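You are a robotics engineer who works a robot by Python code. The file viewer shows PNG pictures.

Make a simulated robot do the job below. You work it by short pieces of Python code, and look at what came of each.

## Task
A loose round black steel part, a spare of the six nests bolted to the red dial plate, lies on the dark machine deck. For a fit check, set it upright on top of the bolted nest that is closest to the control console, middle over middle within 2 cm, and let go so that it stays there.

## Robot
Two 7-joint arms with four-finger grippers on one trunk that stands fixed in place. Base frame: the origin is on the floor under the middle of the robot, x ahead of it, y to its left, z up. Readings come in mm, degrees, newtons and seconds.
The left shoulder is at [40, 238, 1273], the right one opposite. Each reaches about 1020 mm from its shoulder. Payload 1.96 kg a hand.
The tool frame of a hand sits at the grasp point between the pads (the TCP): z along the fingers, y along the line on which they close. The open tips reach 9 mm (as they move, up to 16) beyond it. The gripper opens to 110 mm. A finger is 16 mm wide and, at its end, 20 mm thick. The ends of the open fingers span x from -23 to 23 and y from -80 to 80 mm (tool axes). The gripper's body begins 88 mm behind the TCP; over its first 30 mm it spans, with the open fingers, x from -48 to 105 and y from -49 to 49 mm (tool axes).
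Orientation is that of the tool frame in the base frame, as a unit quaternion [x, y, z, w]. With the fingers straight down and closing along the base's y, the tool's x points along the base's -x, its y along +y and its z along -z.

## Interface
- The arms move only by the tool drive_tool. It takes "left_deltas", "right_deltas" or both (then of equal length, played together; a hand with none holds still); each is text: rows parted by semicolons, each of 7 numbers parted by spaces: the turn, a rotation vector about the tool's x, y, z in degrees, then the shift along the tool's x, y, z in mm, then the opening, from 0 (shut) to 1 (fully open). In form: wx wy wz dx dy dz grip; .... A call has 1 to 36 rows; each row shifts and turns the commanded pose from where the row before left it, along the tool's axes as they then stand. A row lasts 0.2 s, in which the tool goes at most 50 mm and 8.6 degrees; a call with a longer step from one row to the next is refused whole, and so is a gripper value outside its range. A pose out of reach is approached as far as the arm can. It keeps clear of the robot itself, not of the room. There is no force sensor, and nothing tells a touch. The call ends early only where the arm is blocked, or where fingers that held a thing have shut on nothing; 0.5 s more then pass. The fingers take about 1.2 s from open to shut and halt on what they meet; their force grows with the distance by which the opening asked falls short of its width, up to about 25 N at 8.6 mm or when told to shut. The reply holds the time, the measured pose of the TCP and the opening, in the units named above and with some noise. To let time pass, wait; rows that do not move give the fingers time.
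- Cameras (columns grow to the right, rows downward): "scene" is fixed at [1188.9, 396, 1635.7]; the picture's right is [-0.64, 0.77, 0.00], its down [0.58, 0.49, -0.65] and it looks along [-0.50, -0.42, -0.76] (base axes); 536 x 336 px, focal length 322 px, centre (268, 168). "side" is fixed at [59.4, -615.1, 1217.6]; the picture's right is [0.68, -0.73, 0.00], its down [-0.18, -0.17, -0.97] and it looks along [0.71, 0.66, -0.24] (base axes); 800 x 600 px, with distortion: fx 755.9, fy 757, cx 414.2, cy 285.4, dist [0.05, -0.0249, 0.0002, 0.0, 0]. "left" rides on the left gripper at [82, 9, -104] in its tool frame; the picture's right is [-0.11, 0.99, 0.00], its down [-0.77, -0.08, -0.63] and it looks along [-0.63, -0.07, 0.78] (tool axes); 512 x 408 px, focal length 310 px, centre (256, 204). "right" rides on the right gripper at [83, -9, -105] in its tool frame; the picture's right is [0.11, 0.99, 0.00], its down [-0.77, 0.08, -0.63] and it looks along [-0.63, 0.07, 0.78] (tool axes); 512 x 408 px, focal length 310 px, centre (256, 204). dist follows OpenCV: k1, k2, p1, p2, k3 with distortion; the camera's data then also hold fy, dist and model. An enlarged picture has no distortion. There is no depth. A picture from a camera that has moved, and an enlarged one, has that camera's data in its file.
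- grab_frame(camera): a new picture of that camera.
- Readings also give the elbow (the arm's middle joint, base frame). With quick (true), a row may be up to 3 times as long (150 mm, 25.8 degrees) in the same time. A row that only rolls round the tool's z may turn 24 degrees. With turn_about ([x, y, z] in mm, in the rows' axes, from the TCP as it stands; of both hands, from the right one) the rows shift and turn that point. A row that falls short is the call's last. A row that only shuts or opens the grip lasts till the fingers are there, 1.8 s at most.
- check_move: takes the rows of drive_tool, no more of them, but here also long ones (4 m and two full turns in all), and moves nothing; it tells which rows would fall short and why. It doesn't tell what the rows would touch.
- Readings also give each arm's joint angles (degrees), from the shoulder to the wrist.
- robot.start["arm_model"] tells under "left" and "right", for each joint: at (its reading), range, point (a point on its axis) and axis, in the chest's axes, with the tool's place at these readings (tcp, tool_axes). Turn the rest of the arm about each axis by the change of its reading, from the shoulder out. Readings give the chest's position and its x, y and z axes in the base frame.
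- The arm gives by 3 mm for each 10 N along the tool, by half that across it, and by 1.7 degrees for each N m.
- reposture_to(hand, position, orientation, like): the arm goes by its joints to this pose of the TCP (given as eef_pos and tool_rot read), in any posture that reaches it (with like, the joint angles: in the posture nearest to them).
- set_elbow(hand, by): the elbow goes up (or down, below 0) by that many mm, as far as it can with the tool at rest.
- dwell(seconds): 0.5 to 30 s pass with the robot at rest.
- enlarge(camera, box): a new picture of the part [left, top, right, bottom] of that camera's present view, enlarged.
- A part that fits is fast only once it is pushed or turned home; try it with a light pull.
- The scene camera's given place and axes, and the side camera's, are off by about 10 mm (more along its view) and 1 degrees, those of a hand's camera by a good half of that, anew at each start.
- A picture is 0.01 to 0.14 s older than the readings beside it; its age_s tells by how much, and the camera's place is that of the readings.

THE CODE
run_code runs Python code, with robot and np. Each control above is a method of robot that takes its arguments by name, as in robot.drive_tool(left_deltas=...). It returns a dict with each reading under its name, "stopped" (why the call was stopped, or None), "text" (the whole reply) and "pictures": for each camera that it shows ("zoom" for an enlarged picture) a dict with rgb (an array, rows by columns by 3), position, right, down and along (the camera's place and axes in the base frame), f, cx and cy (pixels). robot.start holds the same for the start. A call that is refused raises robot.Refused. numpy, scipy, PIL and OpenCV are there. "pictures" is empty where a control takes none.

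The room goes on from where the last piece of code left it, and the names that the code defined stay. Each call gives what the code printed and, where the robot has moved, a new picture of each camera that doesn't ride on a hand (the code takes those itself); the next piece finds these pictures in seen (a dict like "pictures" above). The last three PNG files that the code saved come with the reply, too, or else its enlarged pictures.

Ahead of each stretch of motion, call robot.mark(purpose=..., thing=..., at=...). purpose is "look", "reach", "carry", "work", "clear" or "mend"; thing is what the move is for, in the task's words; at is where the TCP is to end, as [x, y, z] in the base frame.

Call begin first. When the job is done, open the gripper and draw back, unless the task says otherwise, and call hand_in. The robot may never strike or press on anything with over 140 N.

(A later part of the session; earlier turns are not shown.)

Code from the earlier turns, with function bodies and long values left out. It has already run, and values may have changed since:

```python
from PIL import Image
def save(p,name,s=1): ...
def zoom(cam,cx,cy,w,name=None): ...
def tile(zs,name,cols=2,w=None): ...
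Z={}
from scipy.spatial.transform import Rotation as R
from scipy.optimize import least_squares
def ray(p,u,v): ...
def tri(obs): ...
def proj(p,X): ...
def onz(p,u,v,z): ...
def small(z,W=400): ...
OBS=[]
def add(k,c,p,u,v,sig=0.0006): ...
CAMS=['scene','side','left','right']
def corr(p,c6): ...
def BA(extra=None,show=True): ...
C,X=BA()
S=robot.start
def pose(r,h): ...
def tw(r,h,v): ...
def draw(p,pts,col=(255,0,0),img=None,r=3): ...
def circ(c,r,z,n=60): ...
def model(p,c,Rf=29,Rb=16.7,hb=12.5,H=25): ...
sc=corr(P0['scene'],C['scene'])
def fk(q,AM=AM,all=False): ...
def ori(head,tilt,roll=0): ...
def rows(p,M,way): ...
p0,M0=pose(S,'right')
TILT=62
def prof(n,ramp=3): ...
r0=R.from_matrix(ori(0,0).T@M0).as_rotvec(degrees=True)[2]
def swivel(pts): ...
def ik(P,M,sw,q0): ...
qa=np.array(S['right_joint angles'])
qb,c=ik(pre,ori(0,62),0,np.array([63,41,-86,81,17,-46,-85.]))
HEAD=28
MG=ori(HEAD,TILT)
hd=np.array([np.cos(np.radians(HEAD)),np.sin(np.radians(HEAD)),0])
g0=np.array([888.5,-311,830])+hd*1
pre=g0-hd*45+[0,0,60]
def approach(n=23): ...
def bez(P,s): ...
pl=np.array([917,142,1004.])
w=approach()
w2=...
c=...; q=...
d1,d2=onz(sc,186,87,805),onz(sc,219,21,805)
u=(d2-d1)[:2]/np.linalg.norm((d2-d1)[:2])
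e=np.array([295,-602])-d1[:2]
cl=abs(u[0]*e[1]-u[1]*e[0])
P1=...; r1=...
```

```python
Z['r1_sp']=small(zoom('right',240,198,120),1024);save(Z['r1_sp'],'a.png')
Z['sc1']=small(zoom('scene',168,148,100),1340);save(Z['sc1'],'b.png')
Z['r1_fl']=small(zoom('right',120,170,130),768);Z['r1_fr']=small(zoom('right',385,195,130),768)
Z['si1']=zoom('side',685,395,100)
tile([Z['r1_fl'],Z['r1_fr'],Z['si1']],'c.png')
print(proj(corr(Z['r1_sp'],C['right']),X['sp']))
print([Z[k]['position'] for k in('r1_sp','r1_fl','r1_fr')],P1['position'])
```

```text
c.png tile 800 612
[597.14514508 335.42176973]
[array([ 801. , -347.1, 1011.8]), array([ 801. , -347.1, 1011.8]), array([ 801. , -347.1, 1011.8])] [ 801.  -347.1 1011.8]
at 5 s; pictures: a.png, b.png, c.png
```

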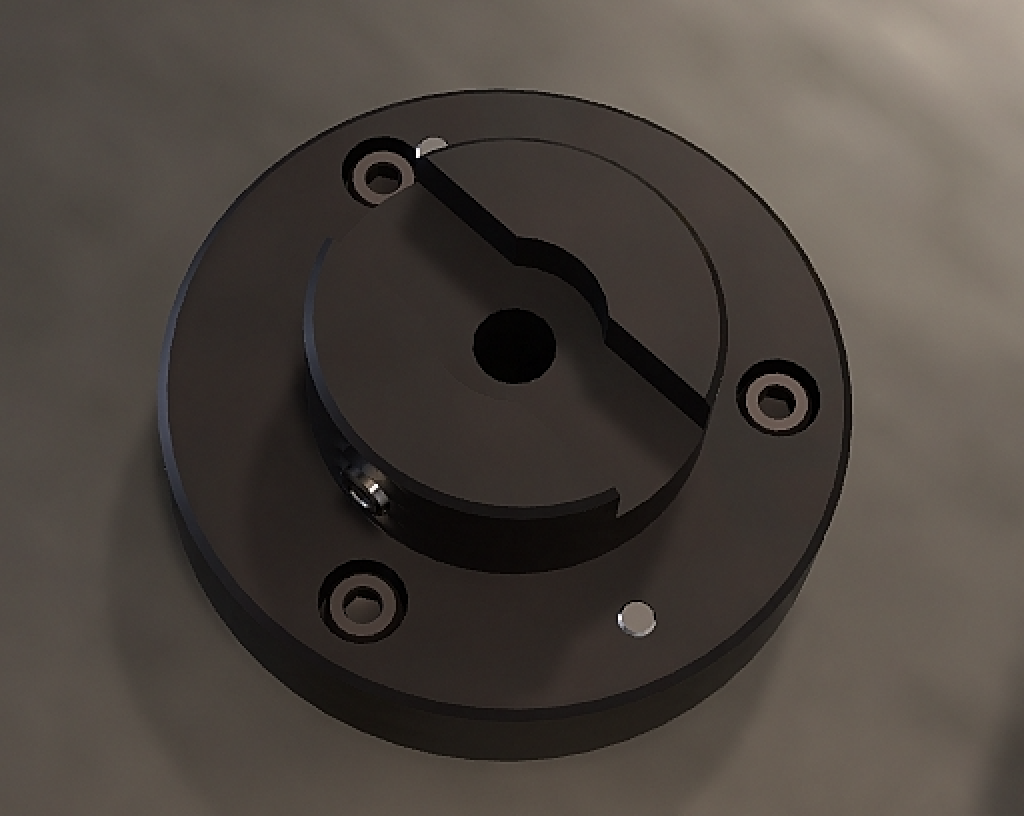

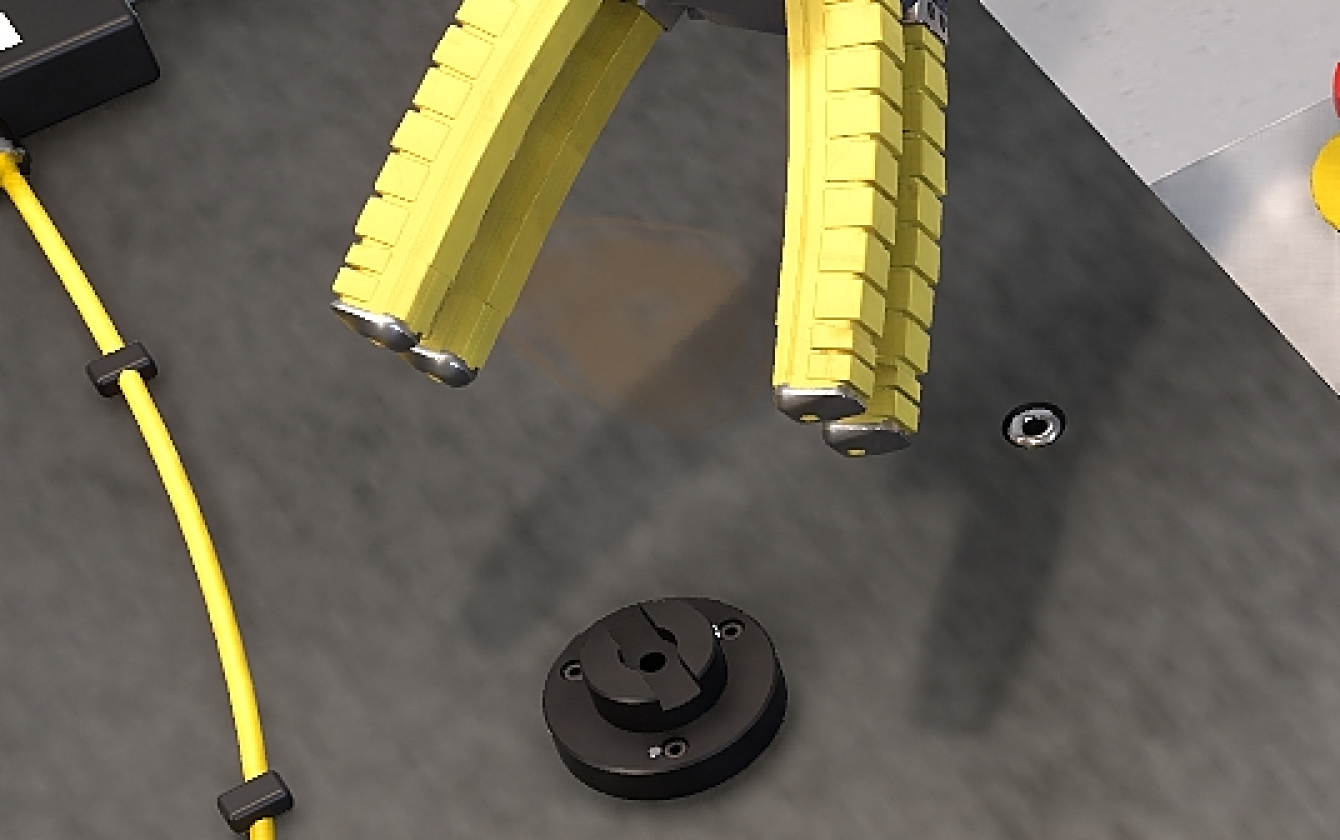

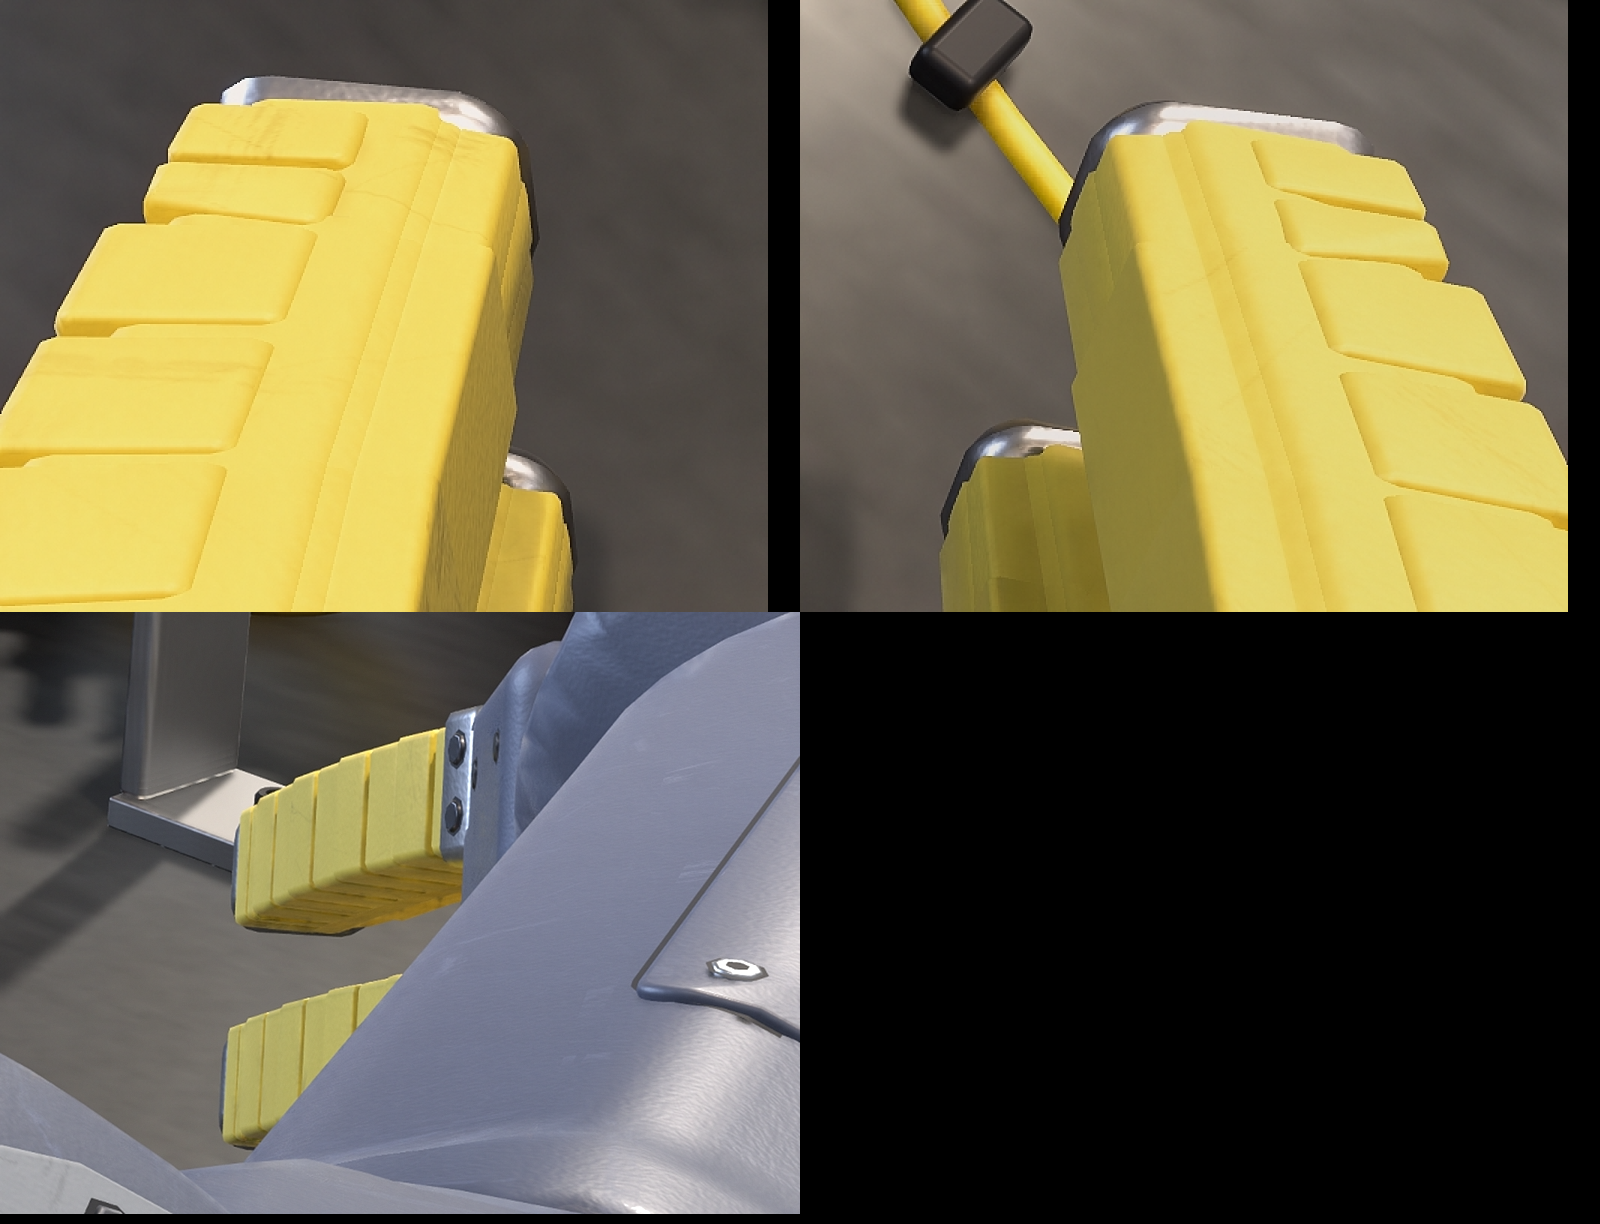

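```python
add('sp','right',Z['r1_sp'],517,320,0.002)
# details of the spare: pin, two screws, bore
add('pin','right',Z['r1_sp'],637,618,0.002);add('pin','right',Z['r_sp'],171,188);add('pin','side',Z['si_sp'],505,371)
add('sa','right',Z['r1_sp'],778,397,0.002);add('sa','right',Z['r_sp'],175,247);add('sa','side',Z['si_sp'],568,318);add('sa','scene',Z['sc_sp'],191,154)
add('sb','right',Z['r1_sp'],363,601,0.002);add('sb','right',Z['r_sp'],248,158);add('sb','side',Z['si_sp'],341,356);add('sb','scene',Z['sc_sp'],316,121)
add('sc','right',Z['r1_sp'],383,173,0.002);add('sc','right',Z['r_sp'],330,248);add('sc','scene',Z['sc_sp'],271,216)
FO=[]  # reading, hand, camera, picture, u, v, feature, sx, sy
for (u,v,sx,sy) in((377,343,1,1),(437,379,-1,1),(809,418,1,-1),(855,452,-1,-1)): FO.append((r1,'right','scene',Z['sc1'],u,v,'dot87',sx,sy))
for (u,v,sx) in((446,570,1),(627,564,-1)): FO.append((S,'left','side',Z['si_lt'],u,v,'dot110',sx,-1))
for (u,v,sx) in((574,496,1),(682,475,-1)): FO.append((S,'right','side',Z['si_rt'],u,v,'dot110',sx,-1))
for (z,u,v,sx,sy) in(('r1_fl',514,140,1,-1),('r1_fl',558,493,-1,-1),('r1_fr',312,138,1,1),('r1_fr',183,457,-1,1)): FO.append((r1,'right','right',Z[z],u,v,'cor87',sx,sy))
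FP={'dot87':([0,50,13],[.1,4,3]),'dot110':([0,61,8.3],[.1,3,1]),'cor87':([7,44.5,10],[1,2,3])}
def BA2():
    keys=sorted({o[0] for o in OBS});fk_=list(FP)
    x0=np.concatenate([np.zeros(24)]+[tri([(corr(o[2],C[o[1]]),o[3],o[4]) for o in OBS if o[0]==k])[0] for k in keys]+[FP[k][0] for k in fk_]+[[15]])
    def unpack(x): return {c:x[6*i:6*i+6] for i,c in enumerate(CAMS)},{k:x[24+3*i:27+3*i] for i,k in enumerate(keys+fk_)},x[-1]
    def res(x):
        C,X,a=unpack(x);r=[]
        for k,c,p,u,v,s in OBS: r+=list((proj(corr(p,C[c]),X[k])-[u,v])/p['f']/s)
        for rd,h,c,p,u,v,k,sx,sy in FO:
            W=tw(rd,h,[sx*a+X[k][0],sy*X[k][1],X[k][2]]);d=(W-p['position'])@p['along']
            r+=list((proj(corr(p,C[c]),W)-[u,v])/p['f']*d/0.6)
        for c in CAMS: r+=list(C[c]/(np.array([.7,.7,.7,7,7,12]) if c in('scene','side') else np.array([.4,.4,.4,4,4,6])))
        for a_,b in(('s1','s2'),('green','blue'),('n5','n6'),('sa','sb'),('sa','sc')): r.append((X[a_][2]-X[b][2])/0.3)
        for k in fk_: r+=list((X[k]-FP[k][0])/FP[k][1])
        r.append((X['dot87'][2]-X['cor87'][2]-3)/1)
        return np.array(r)
    s=least_squares(res,x0);Cn,X,a=unpack(s.x);Cs,Xs,_=unpack(np.sqrt(np.diag(np.linalg.inv(s.jac.T@s.jac))))
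    print('cost',2*s.cost,len(s.fun)-len(s.x),'a',a)
    for c in Cn: print(c,Cn[c].round(2),Cs[c].round(2))
    for k in X: print(k,X[k].round(1),Xs[k].round(1))
    names=[(o[0],o[1]) for o in OBS]+[(o[6],o[2]) for o in FO]
    print([(n,s.fun[2*i:2*i+2].round(1)) for i,n in enumerate(names) if np.abs(s.fun[2*i:2*i+2]).max()>1.5])
    return Cn,X
C,X=BA2()
```

```text
cost 30.86743416128641 77 a 15.07060693715564
scene [-0.83 -0.37 -0.53 -4.17 -3.38  6.38] [0.16 0.14 0.14 2.4  3.24 2.66]
side [ 0.13 -0.28 -0.29 -1.26 -1.48  7.53] [0.1  0.13 0.08 2.31 1.68 0.86]
left [  0.15  -0.06  -0.15   1.14   1.14 -14.8 ] [0.17 0.2  0.1  2.75 2.08 1.69]
right [ 0.41  0.13 -0.38  0.83 -1.68  1.64] [0.15 0.08 0.09 0.42 1.29 1.25]
blue [713.4 177.5 778.8] [1.2 1.5 1.3]
green [657.8 -81.6 778.6] [0.9 0.9 1.2]
n5 [911.7 144.1 976.9] [1.6 1.3 1.2]
n6 [1011.8  -40.4  976.9] [1.6 1.  1.2]
pin [ 873.4 -326.   815.3] [1.2 0.6 1.4]
s1 [ 761.1 -312.8  802.6] [1.  0.6 1.2]
s2 [ 803.2 -117.5  802.6] [1.1 0.8 1.2]
sa [ 896.4 -325.8  814.8] [1.2 0.6 1.2]
sb [ 862.8 -307.1  814.7] [1.1 0.6 1.2]
sc [ 895.8 -287.4  814.8] [1.2 0.6 1.3]
sp [ 884.8 -306.8  826.9] [1.2 0.6 1.3]
stop [ 606.7 -333.   806.3] [1.1 0.7 1.5]
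dot87 [ 0.  54.4 11.8] [0.1 0.3 1.5]
dot110 [-0.  67.4  8.6] [0.1 1.7 0.9]
cor87 [ 6.4 46.8  8.4] [0.8 0.5 1.5]
[]
at 5 s; pictures: none, as the robot has not moved
```

```python
DECK=802.8
gp=np.array([X['sp'][0],X['sp'][1],DECK+28.4])+hd*2.0
p1,M1=pose(r1,'right')
w=[(p1+(gp-p1)*s,MG,0.78-0.14*s) for s in prof(6,3)]
robot.mark(purpose='reach',thing='loose round black steel part (spare nest)',at=[float(v) for v in gp])
r2=robot.drive_tool(right_deltas=rows(p1,MG,w))
def rep(r,t=None):
    p,M=pose(r,'right');print('stopped',r['stopped'],'t',r['time_s'],'pos',p,'err',None if t is None else (p-t).round(1),'rot',R.from_matrix(MG.T@M).as_rotvec(degrees=True).round(2),'open',r['right_opening'],'q',r['right_joint angles'],'elbow',r['right_elbow'])
rep(r2,gp)
Z['r2']=small(zoom('right',250,210,260),1024);save(Z['r2'],'a.png')
Z['sc2']=small(zoom('scene',168,162,66),1072);save(Z['sc2'],'b.png')
```

```text
stopped None t 6.7 pos [ 885.7 -305.9  830.4] err [-0.8  0.  -0.8] rot [-0.11 -0.23  0.15] open 71.4 q [49.5, 22.6, -36.0, 38.4, -97.9, 35.0, -67.4] elbow [372.6, -391.1, 1023.8]
at 7 s; pictures: scene, side, a.png, b.png
```

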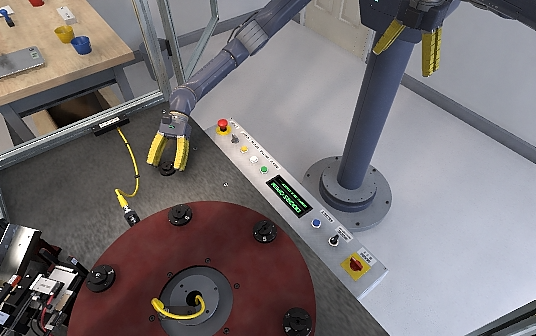

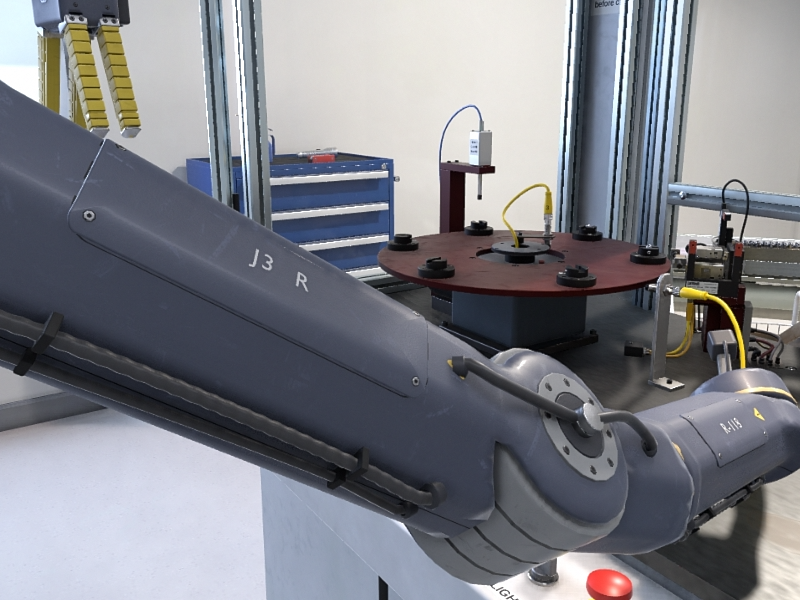

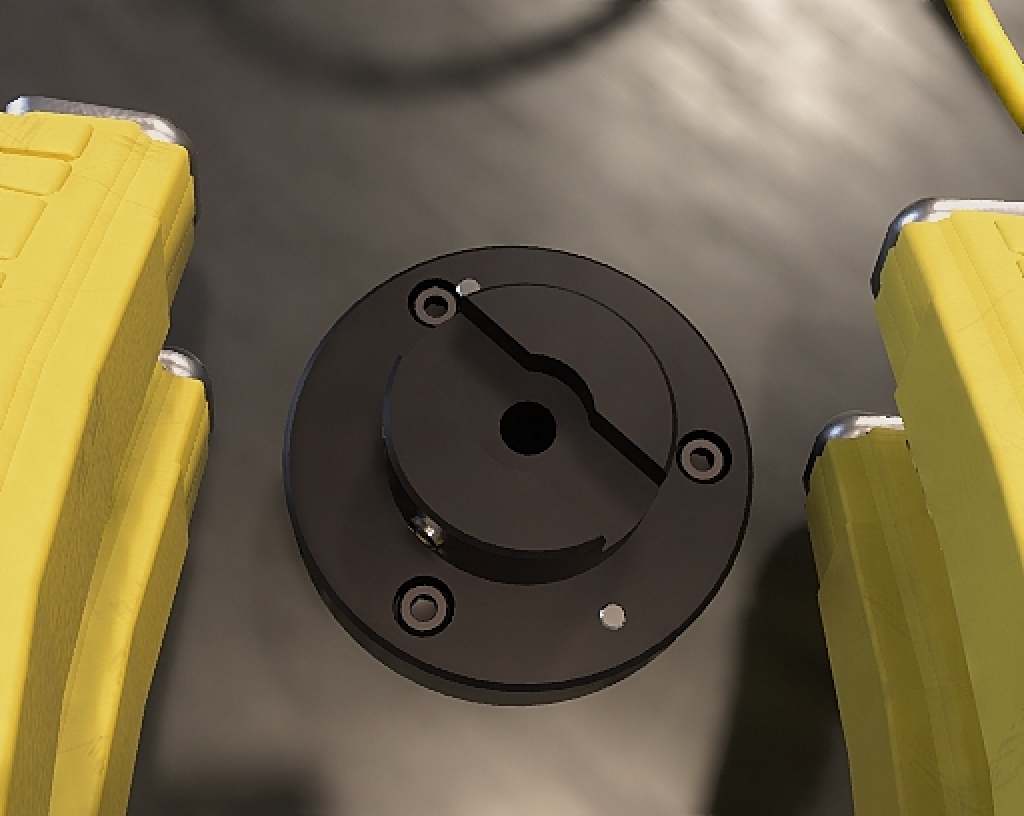

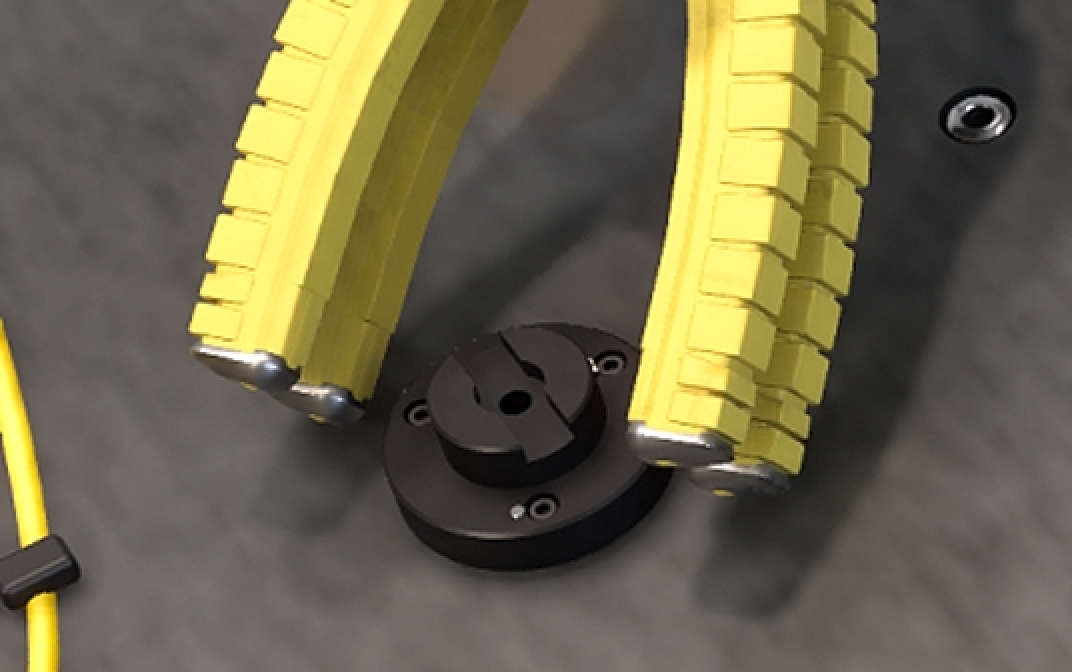

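```python
for k,uv in {'sp':(531,414),'pin':(612,616),'sa':(704,456),'sb':(423,606),'sc':(435,303)}.items(): add(k,'right',Z['r2'],*uv,0.003)
for (u,v,sx,sy) in((248,385,1,1),(318,418,-1,1),(665,464,1,-1),(722,493,-1,-1)): FO.append((r2,'right','scene',Z['sc2'],u,v,'dot71',sx,sy))
for (u,v,sx,sy) in((186,149,1,-1),(203,381,-1,-1),(905,223,1,1),(832,440,-1,1)): FO.append((r2,'right','right',Z['r2'],u,v,'cor71',sx,sy))
FP['dot71']=([0,45,13],[.1,4,3]);FP['cor71']=([6.5,38,10],[1,2,3])
C,X=BA2()
p2,M2=pose(r2,'right')
for nm,v in {'pad end top':[-15+6.4,0,X['cor71'][2]],'pad end mid':[-15,0,X['cor71'][2]],'pad end low':[-21.4,0,X['cor71'][2]],'lowest':[-23,0,X['dot71'][2]]}.items():
    q=tw(r2,'right',v);print(nm,'fwd of axis',((q-X['sp'])@hd).round(1),'above deck',(q[2]-X['s1'][2]).round(1))
print('part top in tool',M2.T@(X['sp']-p2))
```

```text
cost 70.28310000121061 103 a 15.072227027079984
scene [-0.8  -0.33 -0.57 -4.66 -1.81  4.6 ] [0.15 0.13 0.12 2.34 3.04 2.42]
side [ 0.12 -0.3  -0.26 -1.06 -1.49  7.51] [0.1  0.13 0.07 2.28 1.62 0.81]
left [  0.21  -0.03  -0.16   2.03   1.68 -15.29] [0.17 0.2  0.1  2.68 2.07 1.65]
right [ 0.35  0.3  -0.34 -0.47 -2.35  2.61] [0.11 0.06 0.09 0.3  0.97 1.07]
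blue [714.  178.8 778.3] [1.  1.3 1.1]
green [658.3 -80.9 778. ] [0.8 0.8 1.1]
n5 [912.8 145.2 976.4] [1.4 1.2 1. ]
n6 [1013.1  -39.6  976.3] [1.4 0.9 1. ]
pin [ 874.2 -325.5  814.3] [1.  0.5 1.1]
s1 [ 761.7 -312.4  801.8] [0.8 0.5 1. ]
s2 [ 804.  -116.8  801.8] [0.9 0.7 1. ]
sa [ 897.3 -325.3  813.8] [1.  0.5 1. ]
sb [ 863.7 -306.6  813.8] [0.9 0.5 1. ]
sc [ 896.7 -286.9  813.8] [1.  0.5 1. ]
sp [ 885.7 -306.3  825.9] [1.  0.5 1.1]
stop [ 607.1 -332.7  805.7] [1.  0.7 1.4]
dot87 [ 0.  54.5 13.1] [0.1 0.3 1.2]
dot110 [-0.  67.5  8.6] [0.1 1.6 0.9]
cor87 [ 5.9 47.   9.8] [0.7 0.5 1.3]
dot71 [ 0.  44.3 13.8] [0.1 0.3 1.3]
cor71 [ 6.5 36.9  8. ] [0.8 0.5 1.5]
[(('sp', 'right'), array([-1.6,  0.4])), (('sa', 'right'), array([-1.6,  0.2])), (('sb', 'right'), array([-1.7,  0.5])), (('sc', 'right'), array([-1.6, -0. ]))]
pad end top fwd of axis 3.1 above deck 17.2
pad end mid fwd of axis 0.1 above deck 11.6
pad end low fwd of axis -2.9 above deck 5.9
lowest fwd of axis 1.4 above deck 1.8
part top in tool [-4.0285447   0.39706928  1.9394029 ]
at 7 s; pictures: none, as the robot has not moved
```

```python
gp2=p2+hd*2.8+[0,0,-0.6]
robot.mark(purpose='reach',thing='loose round black steel part (spare nest)',at=[float(v) for v in gp2])
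r3=robot.drive_tool(right_deltas=rows(p2,MG,[(gp2,MG,0.6),(gp2,MG,0.0)]))
rep(r3,gp2)
Z['r3']=small(zoom('right',250,210,260),1024);save(Z['r3'],'a.png')
Z['sc3']=small(zoom('scene',168,162,66),1072);save(Z['sc3'],'b.png')
```

```text
stopped None t 8.1 pos [ 887.  -306.1  830.9] err [-1.2 -1.5  1.1] rot [-0.25 -0.3  -0.06] open 54.8 q [49.9, 22.3, -36.1, 37.8, -97.9, 34.9, -67.7] elbow [373.4, -389.2, 1025.1]
at 8 s; pictures: scene, side, a.png, b.png
```

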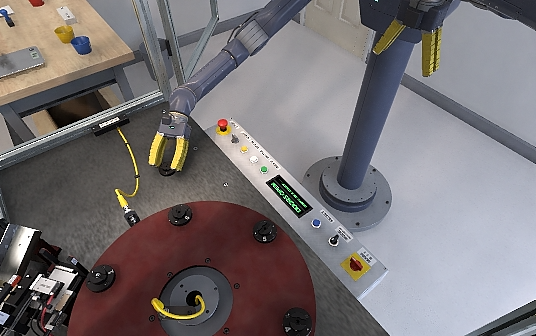

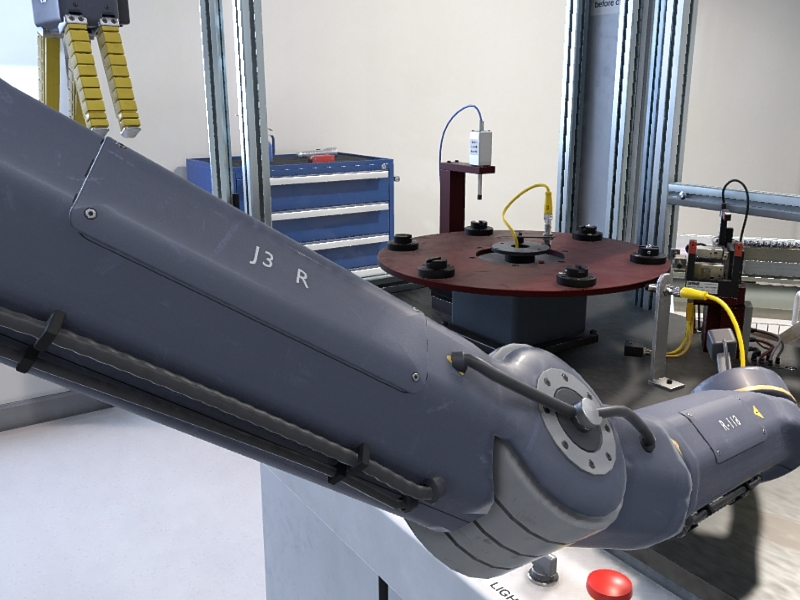

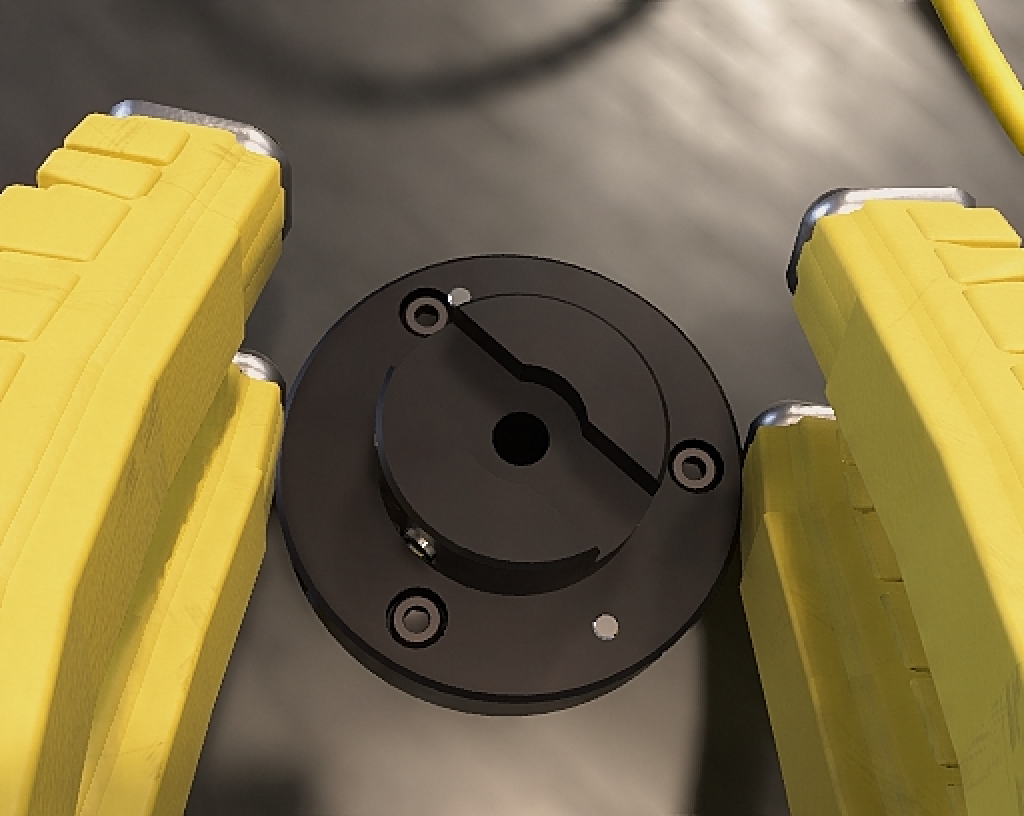

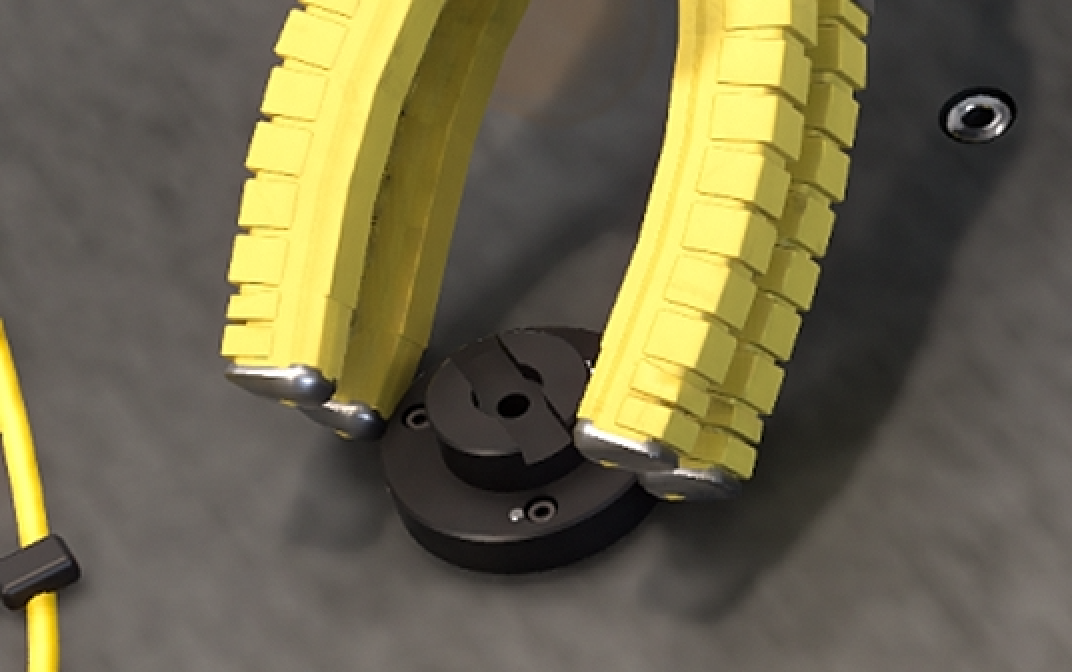

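```python
p3,M3=pose(r3,'right')
top3=onz(corr(Z['r3'],C['right']),523,425,X['sp'][2]);off=p3-np.array([top3[0],top3[1],X['s1'][2]]);print(top3,off)
pl=X['n5']+off;print(pl)
robot.mark(purpose='carry',thing='spare nest, onto the bolted nest closest to the control console',at=[float(v) for v in pl])
up=gp2+[0,0,35]
r4=robot.drive_tool(right_deltas=rows(gp2,MG,[(gp2+(up-gp2)*s,MG,0) for s in (0.15,0.5,1.0)]))
rep(r4,up)
Z['r4']=small(zoom('right',250,210,260),1024);save(Z['r4'],'a.png')
Z['sc4']=small(zoom('scene',166,157,66),1072);save(Z['sc4'],'b.png')
```

```text
[ 886.69094552 -304.6532359   825.93272726] [ 0.30905448 -1.4467641  29.06949061]
[ 913.15004498  143.76578574 1005.48914236]
stopped None t 9.1 pos [ 889.3 -305.7  866.8] err [ 1.1 -1.1  2. ] rot [-0.11 -0.23  0.15] open 54.8 q [50.7, 25.6, -39.8, 45.0, -103.3, 35.2, -56.2] elbow [372.1, -410.6, 1033.2]
at 9 s; pictures: scene, side, a.png, b.png
```

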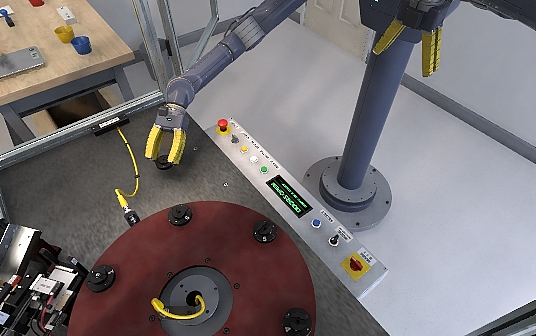

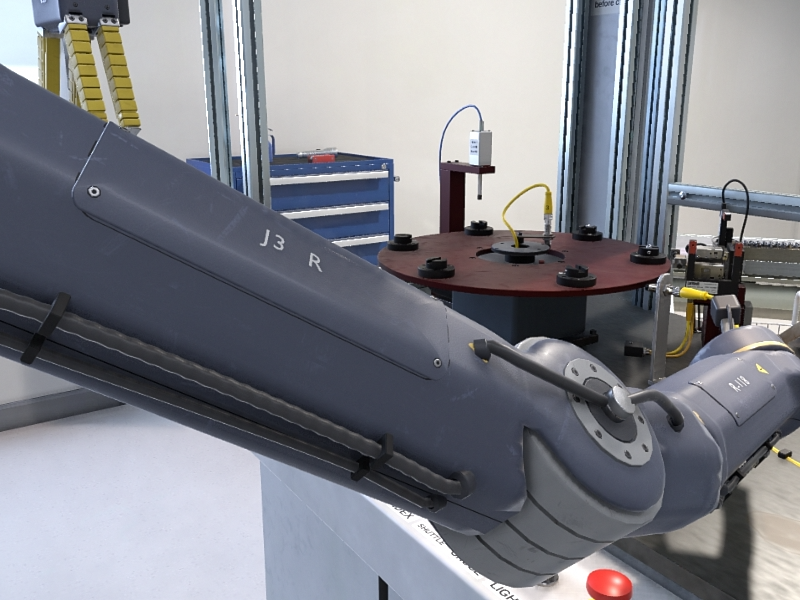

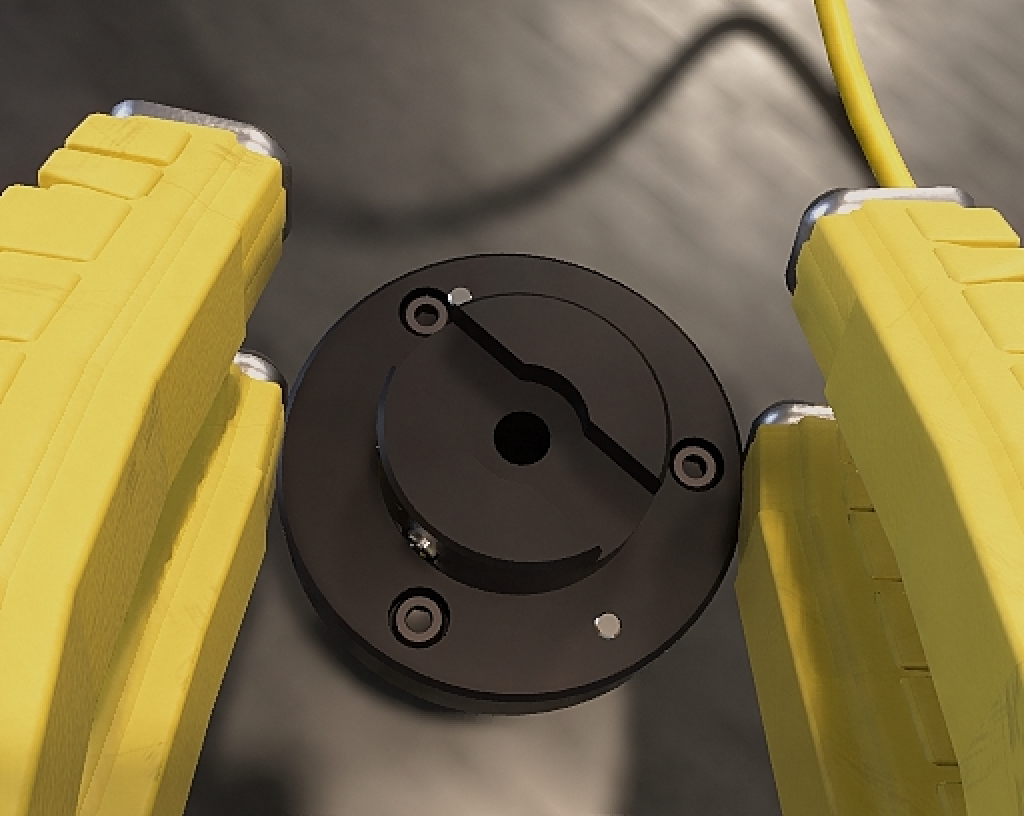

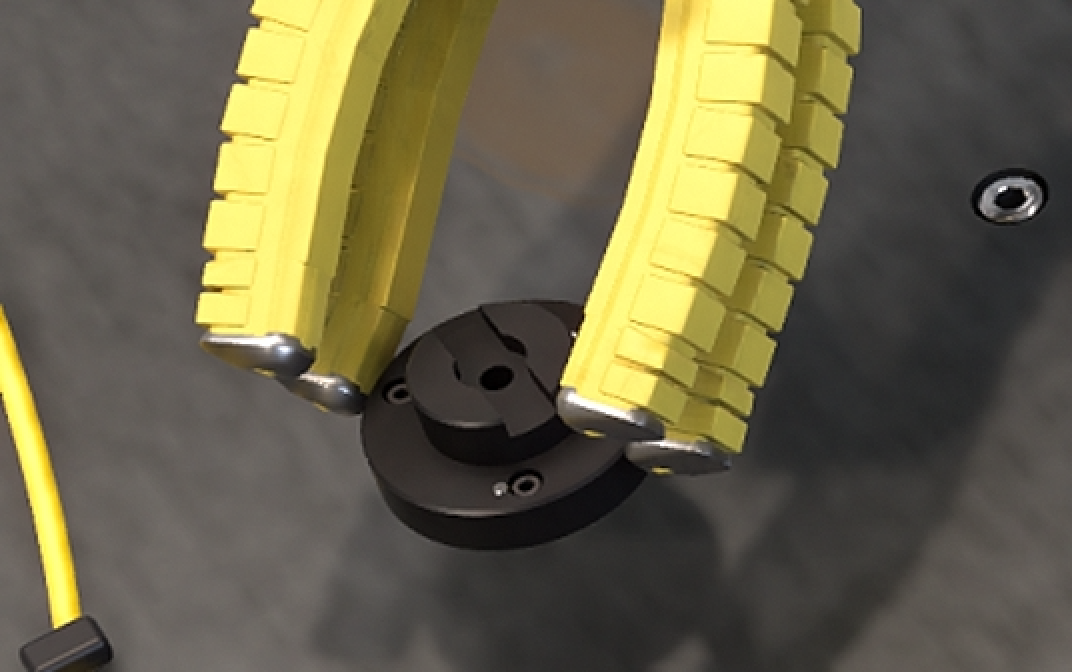

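```python
p4,M4=pose(r4,'right')
hov=pl+[0,0,22]
B=[p4,p4+[0,10,190],hov+[-15,-170,70],hov]
ss=np.linspace(0,1,400);pts=np.array([bez(B,s) for s in ss]);L=np.r_[0,np.cumsum(np.linalg.norm(np.diff(pts,axis=0),axis=1))]
w=[(bez(B,np.interp(s*L[-1],L,ss)),MG,0) for s in prof(18,4)]
print(L[-1]);print(np.array([x[0] for x in w]).round())
txt=rows(p4,MG,w);ck=robot.check_move(right_deltas=txt)['text'];print(ck)
if ck.startswith('every row'):
    robot.mark(purpose='carry',thing='spare nest, onto the bolted nest closest to the control console',at=[float(v) for v in pl])
    r5=robot.drive_tool(right_deltas=txt);rep(r5,hov)
    Z['r5']=small(zoom('right',250,210,260),1024);save(Z['r5'],'a.png')
    Z['si5']=zoom('side',436,255,100,'b.png')
    Z['sc5']=small(zoom('scene',265,226,66),800);Z['l5']=small(zoom('left',288,330,70),800);tile([Z['sc5'],Z['l5']],'c.png')
```

```text
551.1746777049768
[[ 889. -305.  876.]
 [ 889. -302.  894.]
 [ 890. -295.  921.]
 [ 890. -278.  953.]
 [ 891. -255.  982.]
 [ 892. -227. 1005.]
 [ 893. -195. 1024.]
 [ 895. -162. 1038.]
 [ 896. -126. 1048.]
 [ 898.  -90. 1055.]
 [ 900.  -54. 1059.]
 [ 902.  -17. 1059.]
 [ 904.   19. 1057.]
 [ 906.   56. 1052.]
 [ 909.   92. 1045.]
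 [ 911.  118. 1037.]
 [ 912.  135. 1031.]
 [ 913.  144. 1027.]]
every row is in reach
stopped None t 13.1 pos [ 911.   143.8 1023.3] err [-2.2  0.  -4.2] rot [0.27 0.11 0.06] open 54.8 q [71.0, -6.7, -65.7, 38.9, -153.9, 36.3, 16.3] elbow [458.0, -156.2, 1144.0]
c.png tile 800 638
at 13 s; pictures: scene, side, a.png, b.png, c.png
```

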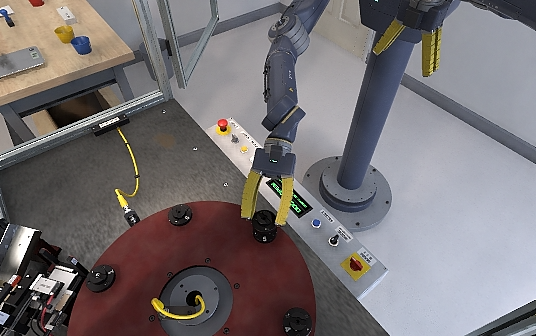

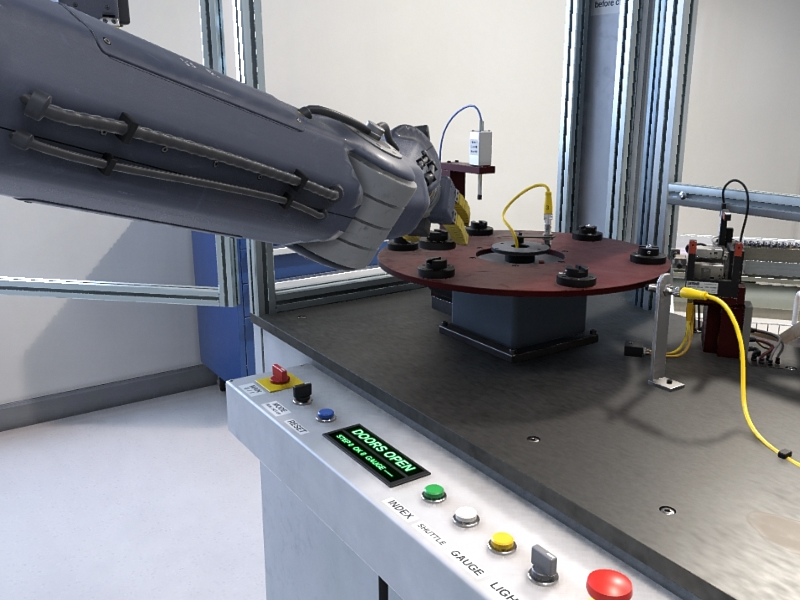

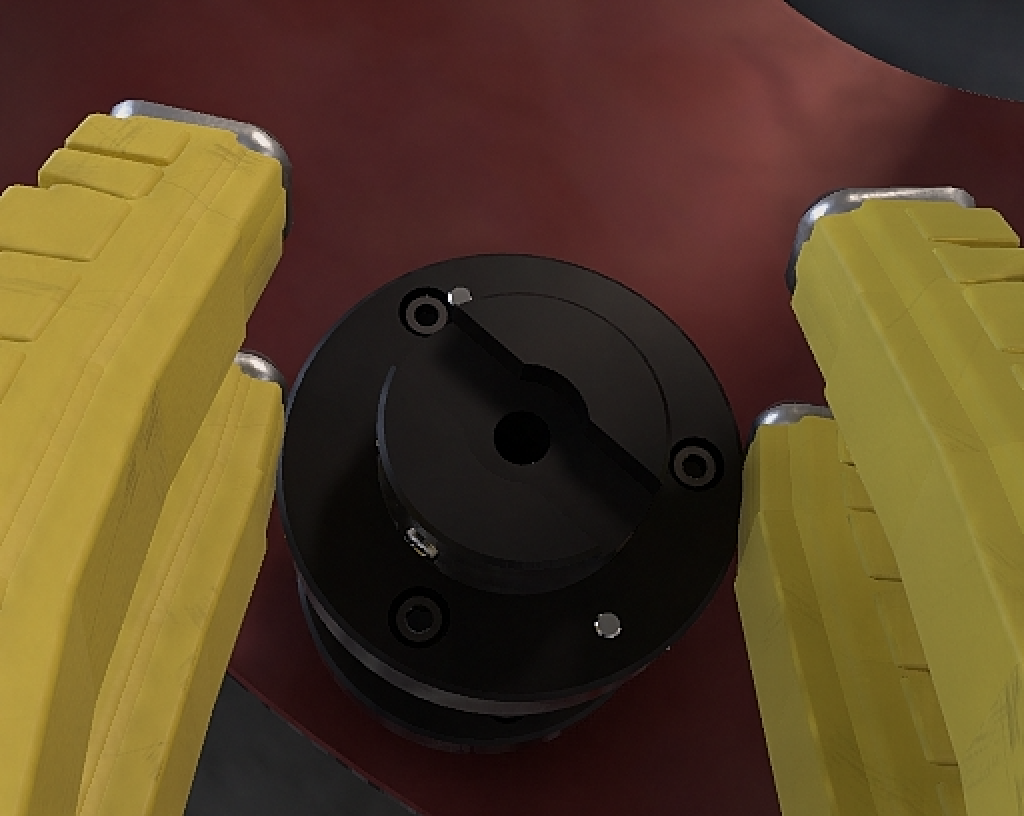

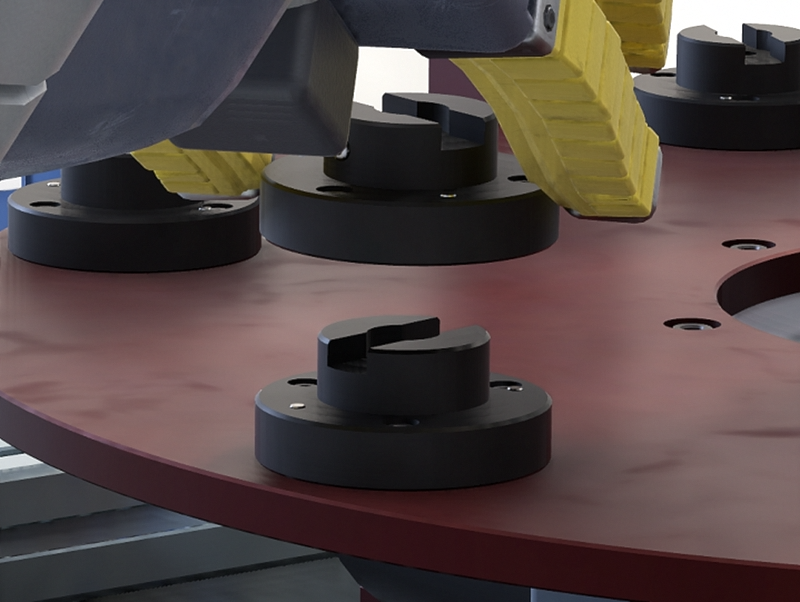

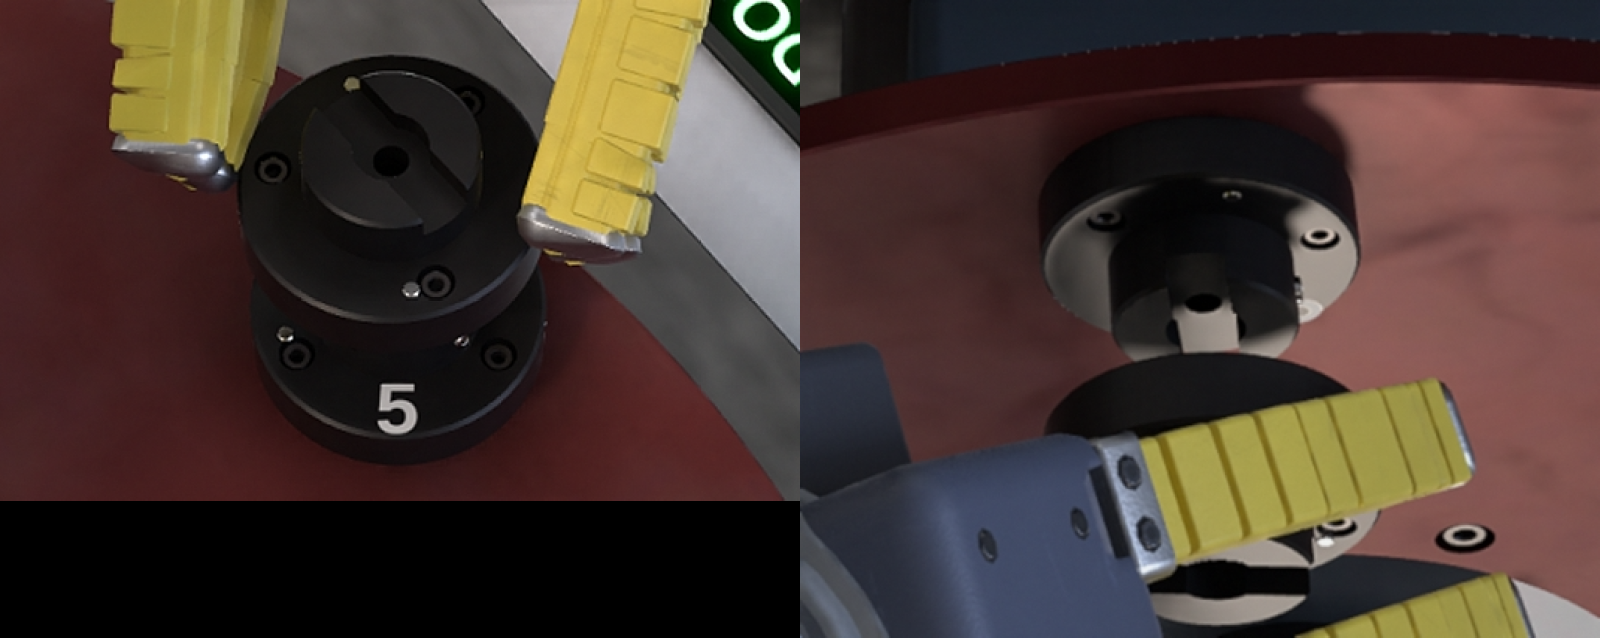

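```python
si5,sc5,l5=corr(Z['si5'],C['side']),corr(Z['sc5'],C['scene']),corr(Z['l5'],C['left'])
T,e=tri([(si5,411,108),(sc5,391,148),(l5,413,582)]);print(T,e,'offset to nest top',(T-X['n5']).round(1))
print(proj(si5,X['n5']),proj(l5,X['n5']))
im=model(si5,T,28.2,16.4,12,24)['rgb'];im=draw(si5,circ(X['n5'],16.4,X['n5'][2]),(255,0,0),im,1);Image.fromarray(im).save('a.png')
r5c=corr(Z['r5'],C['right']);Image.fromarray(model(r5c,X['n5'],28.2,16.4,12,24)['rgb']).save('b.png')
p5,M5=pose(r5,'right');dn=X['n5']+[0,0,24]-T;print(dn,p5+dn)
e1=p5+dn
for back in (e1-hd*40+[0,0,70],e1+[-40,-60,80],e1+[-60,-110,90]):
  print(robot.check_move(right_deltas=rows(p5,MG,[(e1,MG,0),(e1,MG,.8),(e1-hd*12+[0,0,25],MG,.8),(back,MG,.8)]))['text'])
```

```text
[ 912.9  143.9 1020.4] [0.4, 0.8, 1.0] offset to nest top [ 0.1 -1.3 44. ]
[405.25384105 334.75607064] [406.04728203 328.981567  ]
[ -0.0590095    1.31254984 -19.98034825] [ 910.9409905   145.11254984 1003.31965175]
every row is in reach
every row is in reach
every row is in reach
at 13 s; pictures: scene, side, a.png, b.png
```

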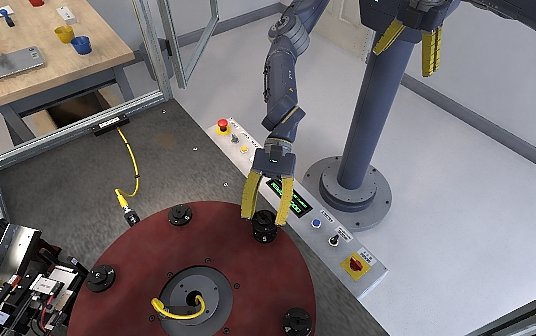

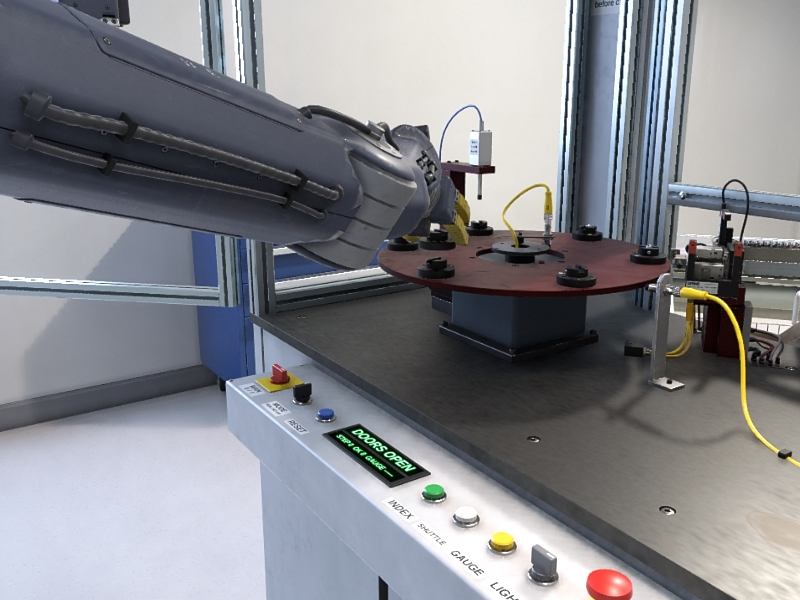

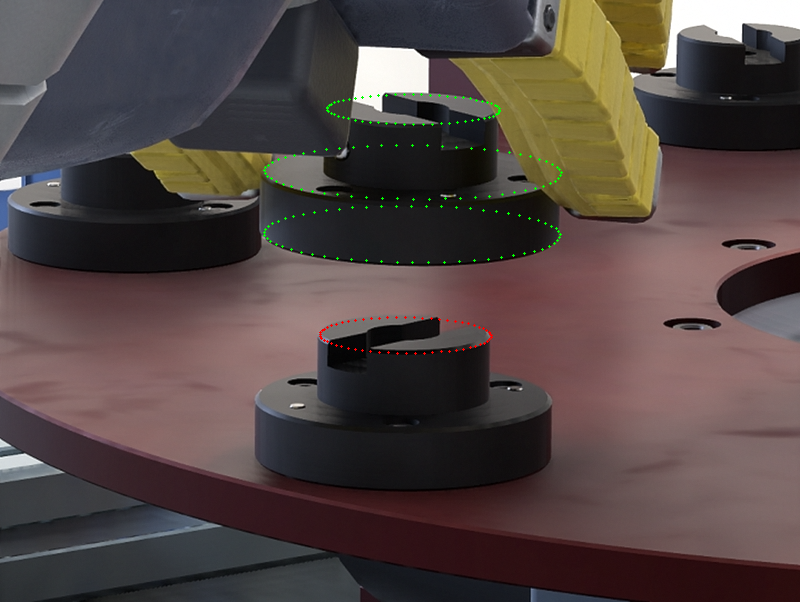

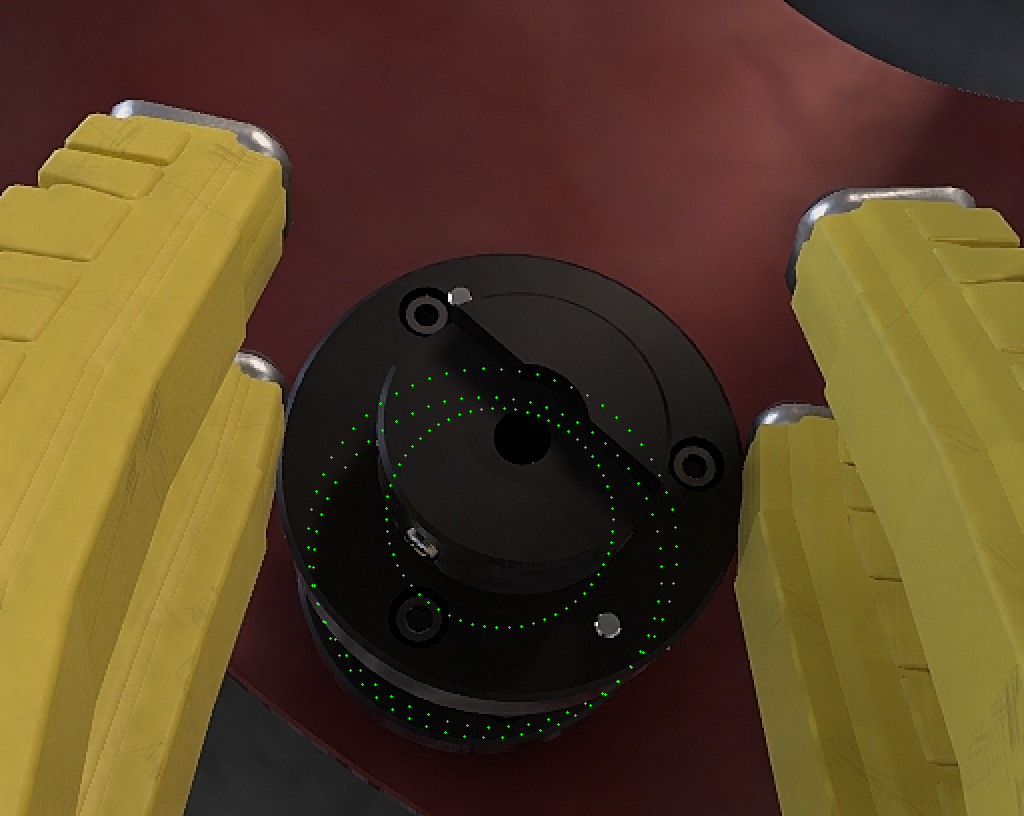

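```python
e1=p5+np.array([-0.2,1.2,-20.5])
robot.mark(purpose='carry',thing='spare nest, onto the bolted nest closest to the control console',at=[float(v) for v in e1])
r6=robot.drive_tool(right_deltas=rows(p5,MG,[(p5+(e1-p5)*s,MG,0) for s in (0.25,0.6,0.87,1.0)]));rep(r6,e1)
Z['si6']=zoom('side',436,255,100,'b.png')
Z['sc6']=small(zoom('scene',265,226,66),800);Z['l6']=small(zoom('left',288,330,70),800);tile([Z['sc6'],Z['l6']],'c.png')
```

```text
stopped None t 14.3 pos [ 911.8  145.2 1005. ] err [1.  0.2 2.2] rot [ 0.08  0.07 -0.06] open 54.8 q [71.0, -7.3, -69.8, 36.4, -151.6, 32.7, 19.3] elbow [454.7, -154.5, 1141.6]
c.png tile 800 638
at 14 s; pictures: scene, side, b.png, c.png
```

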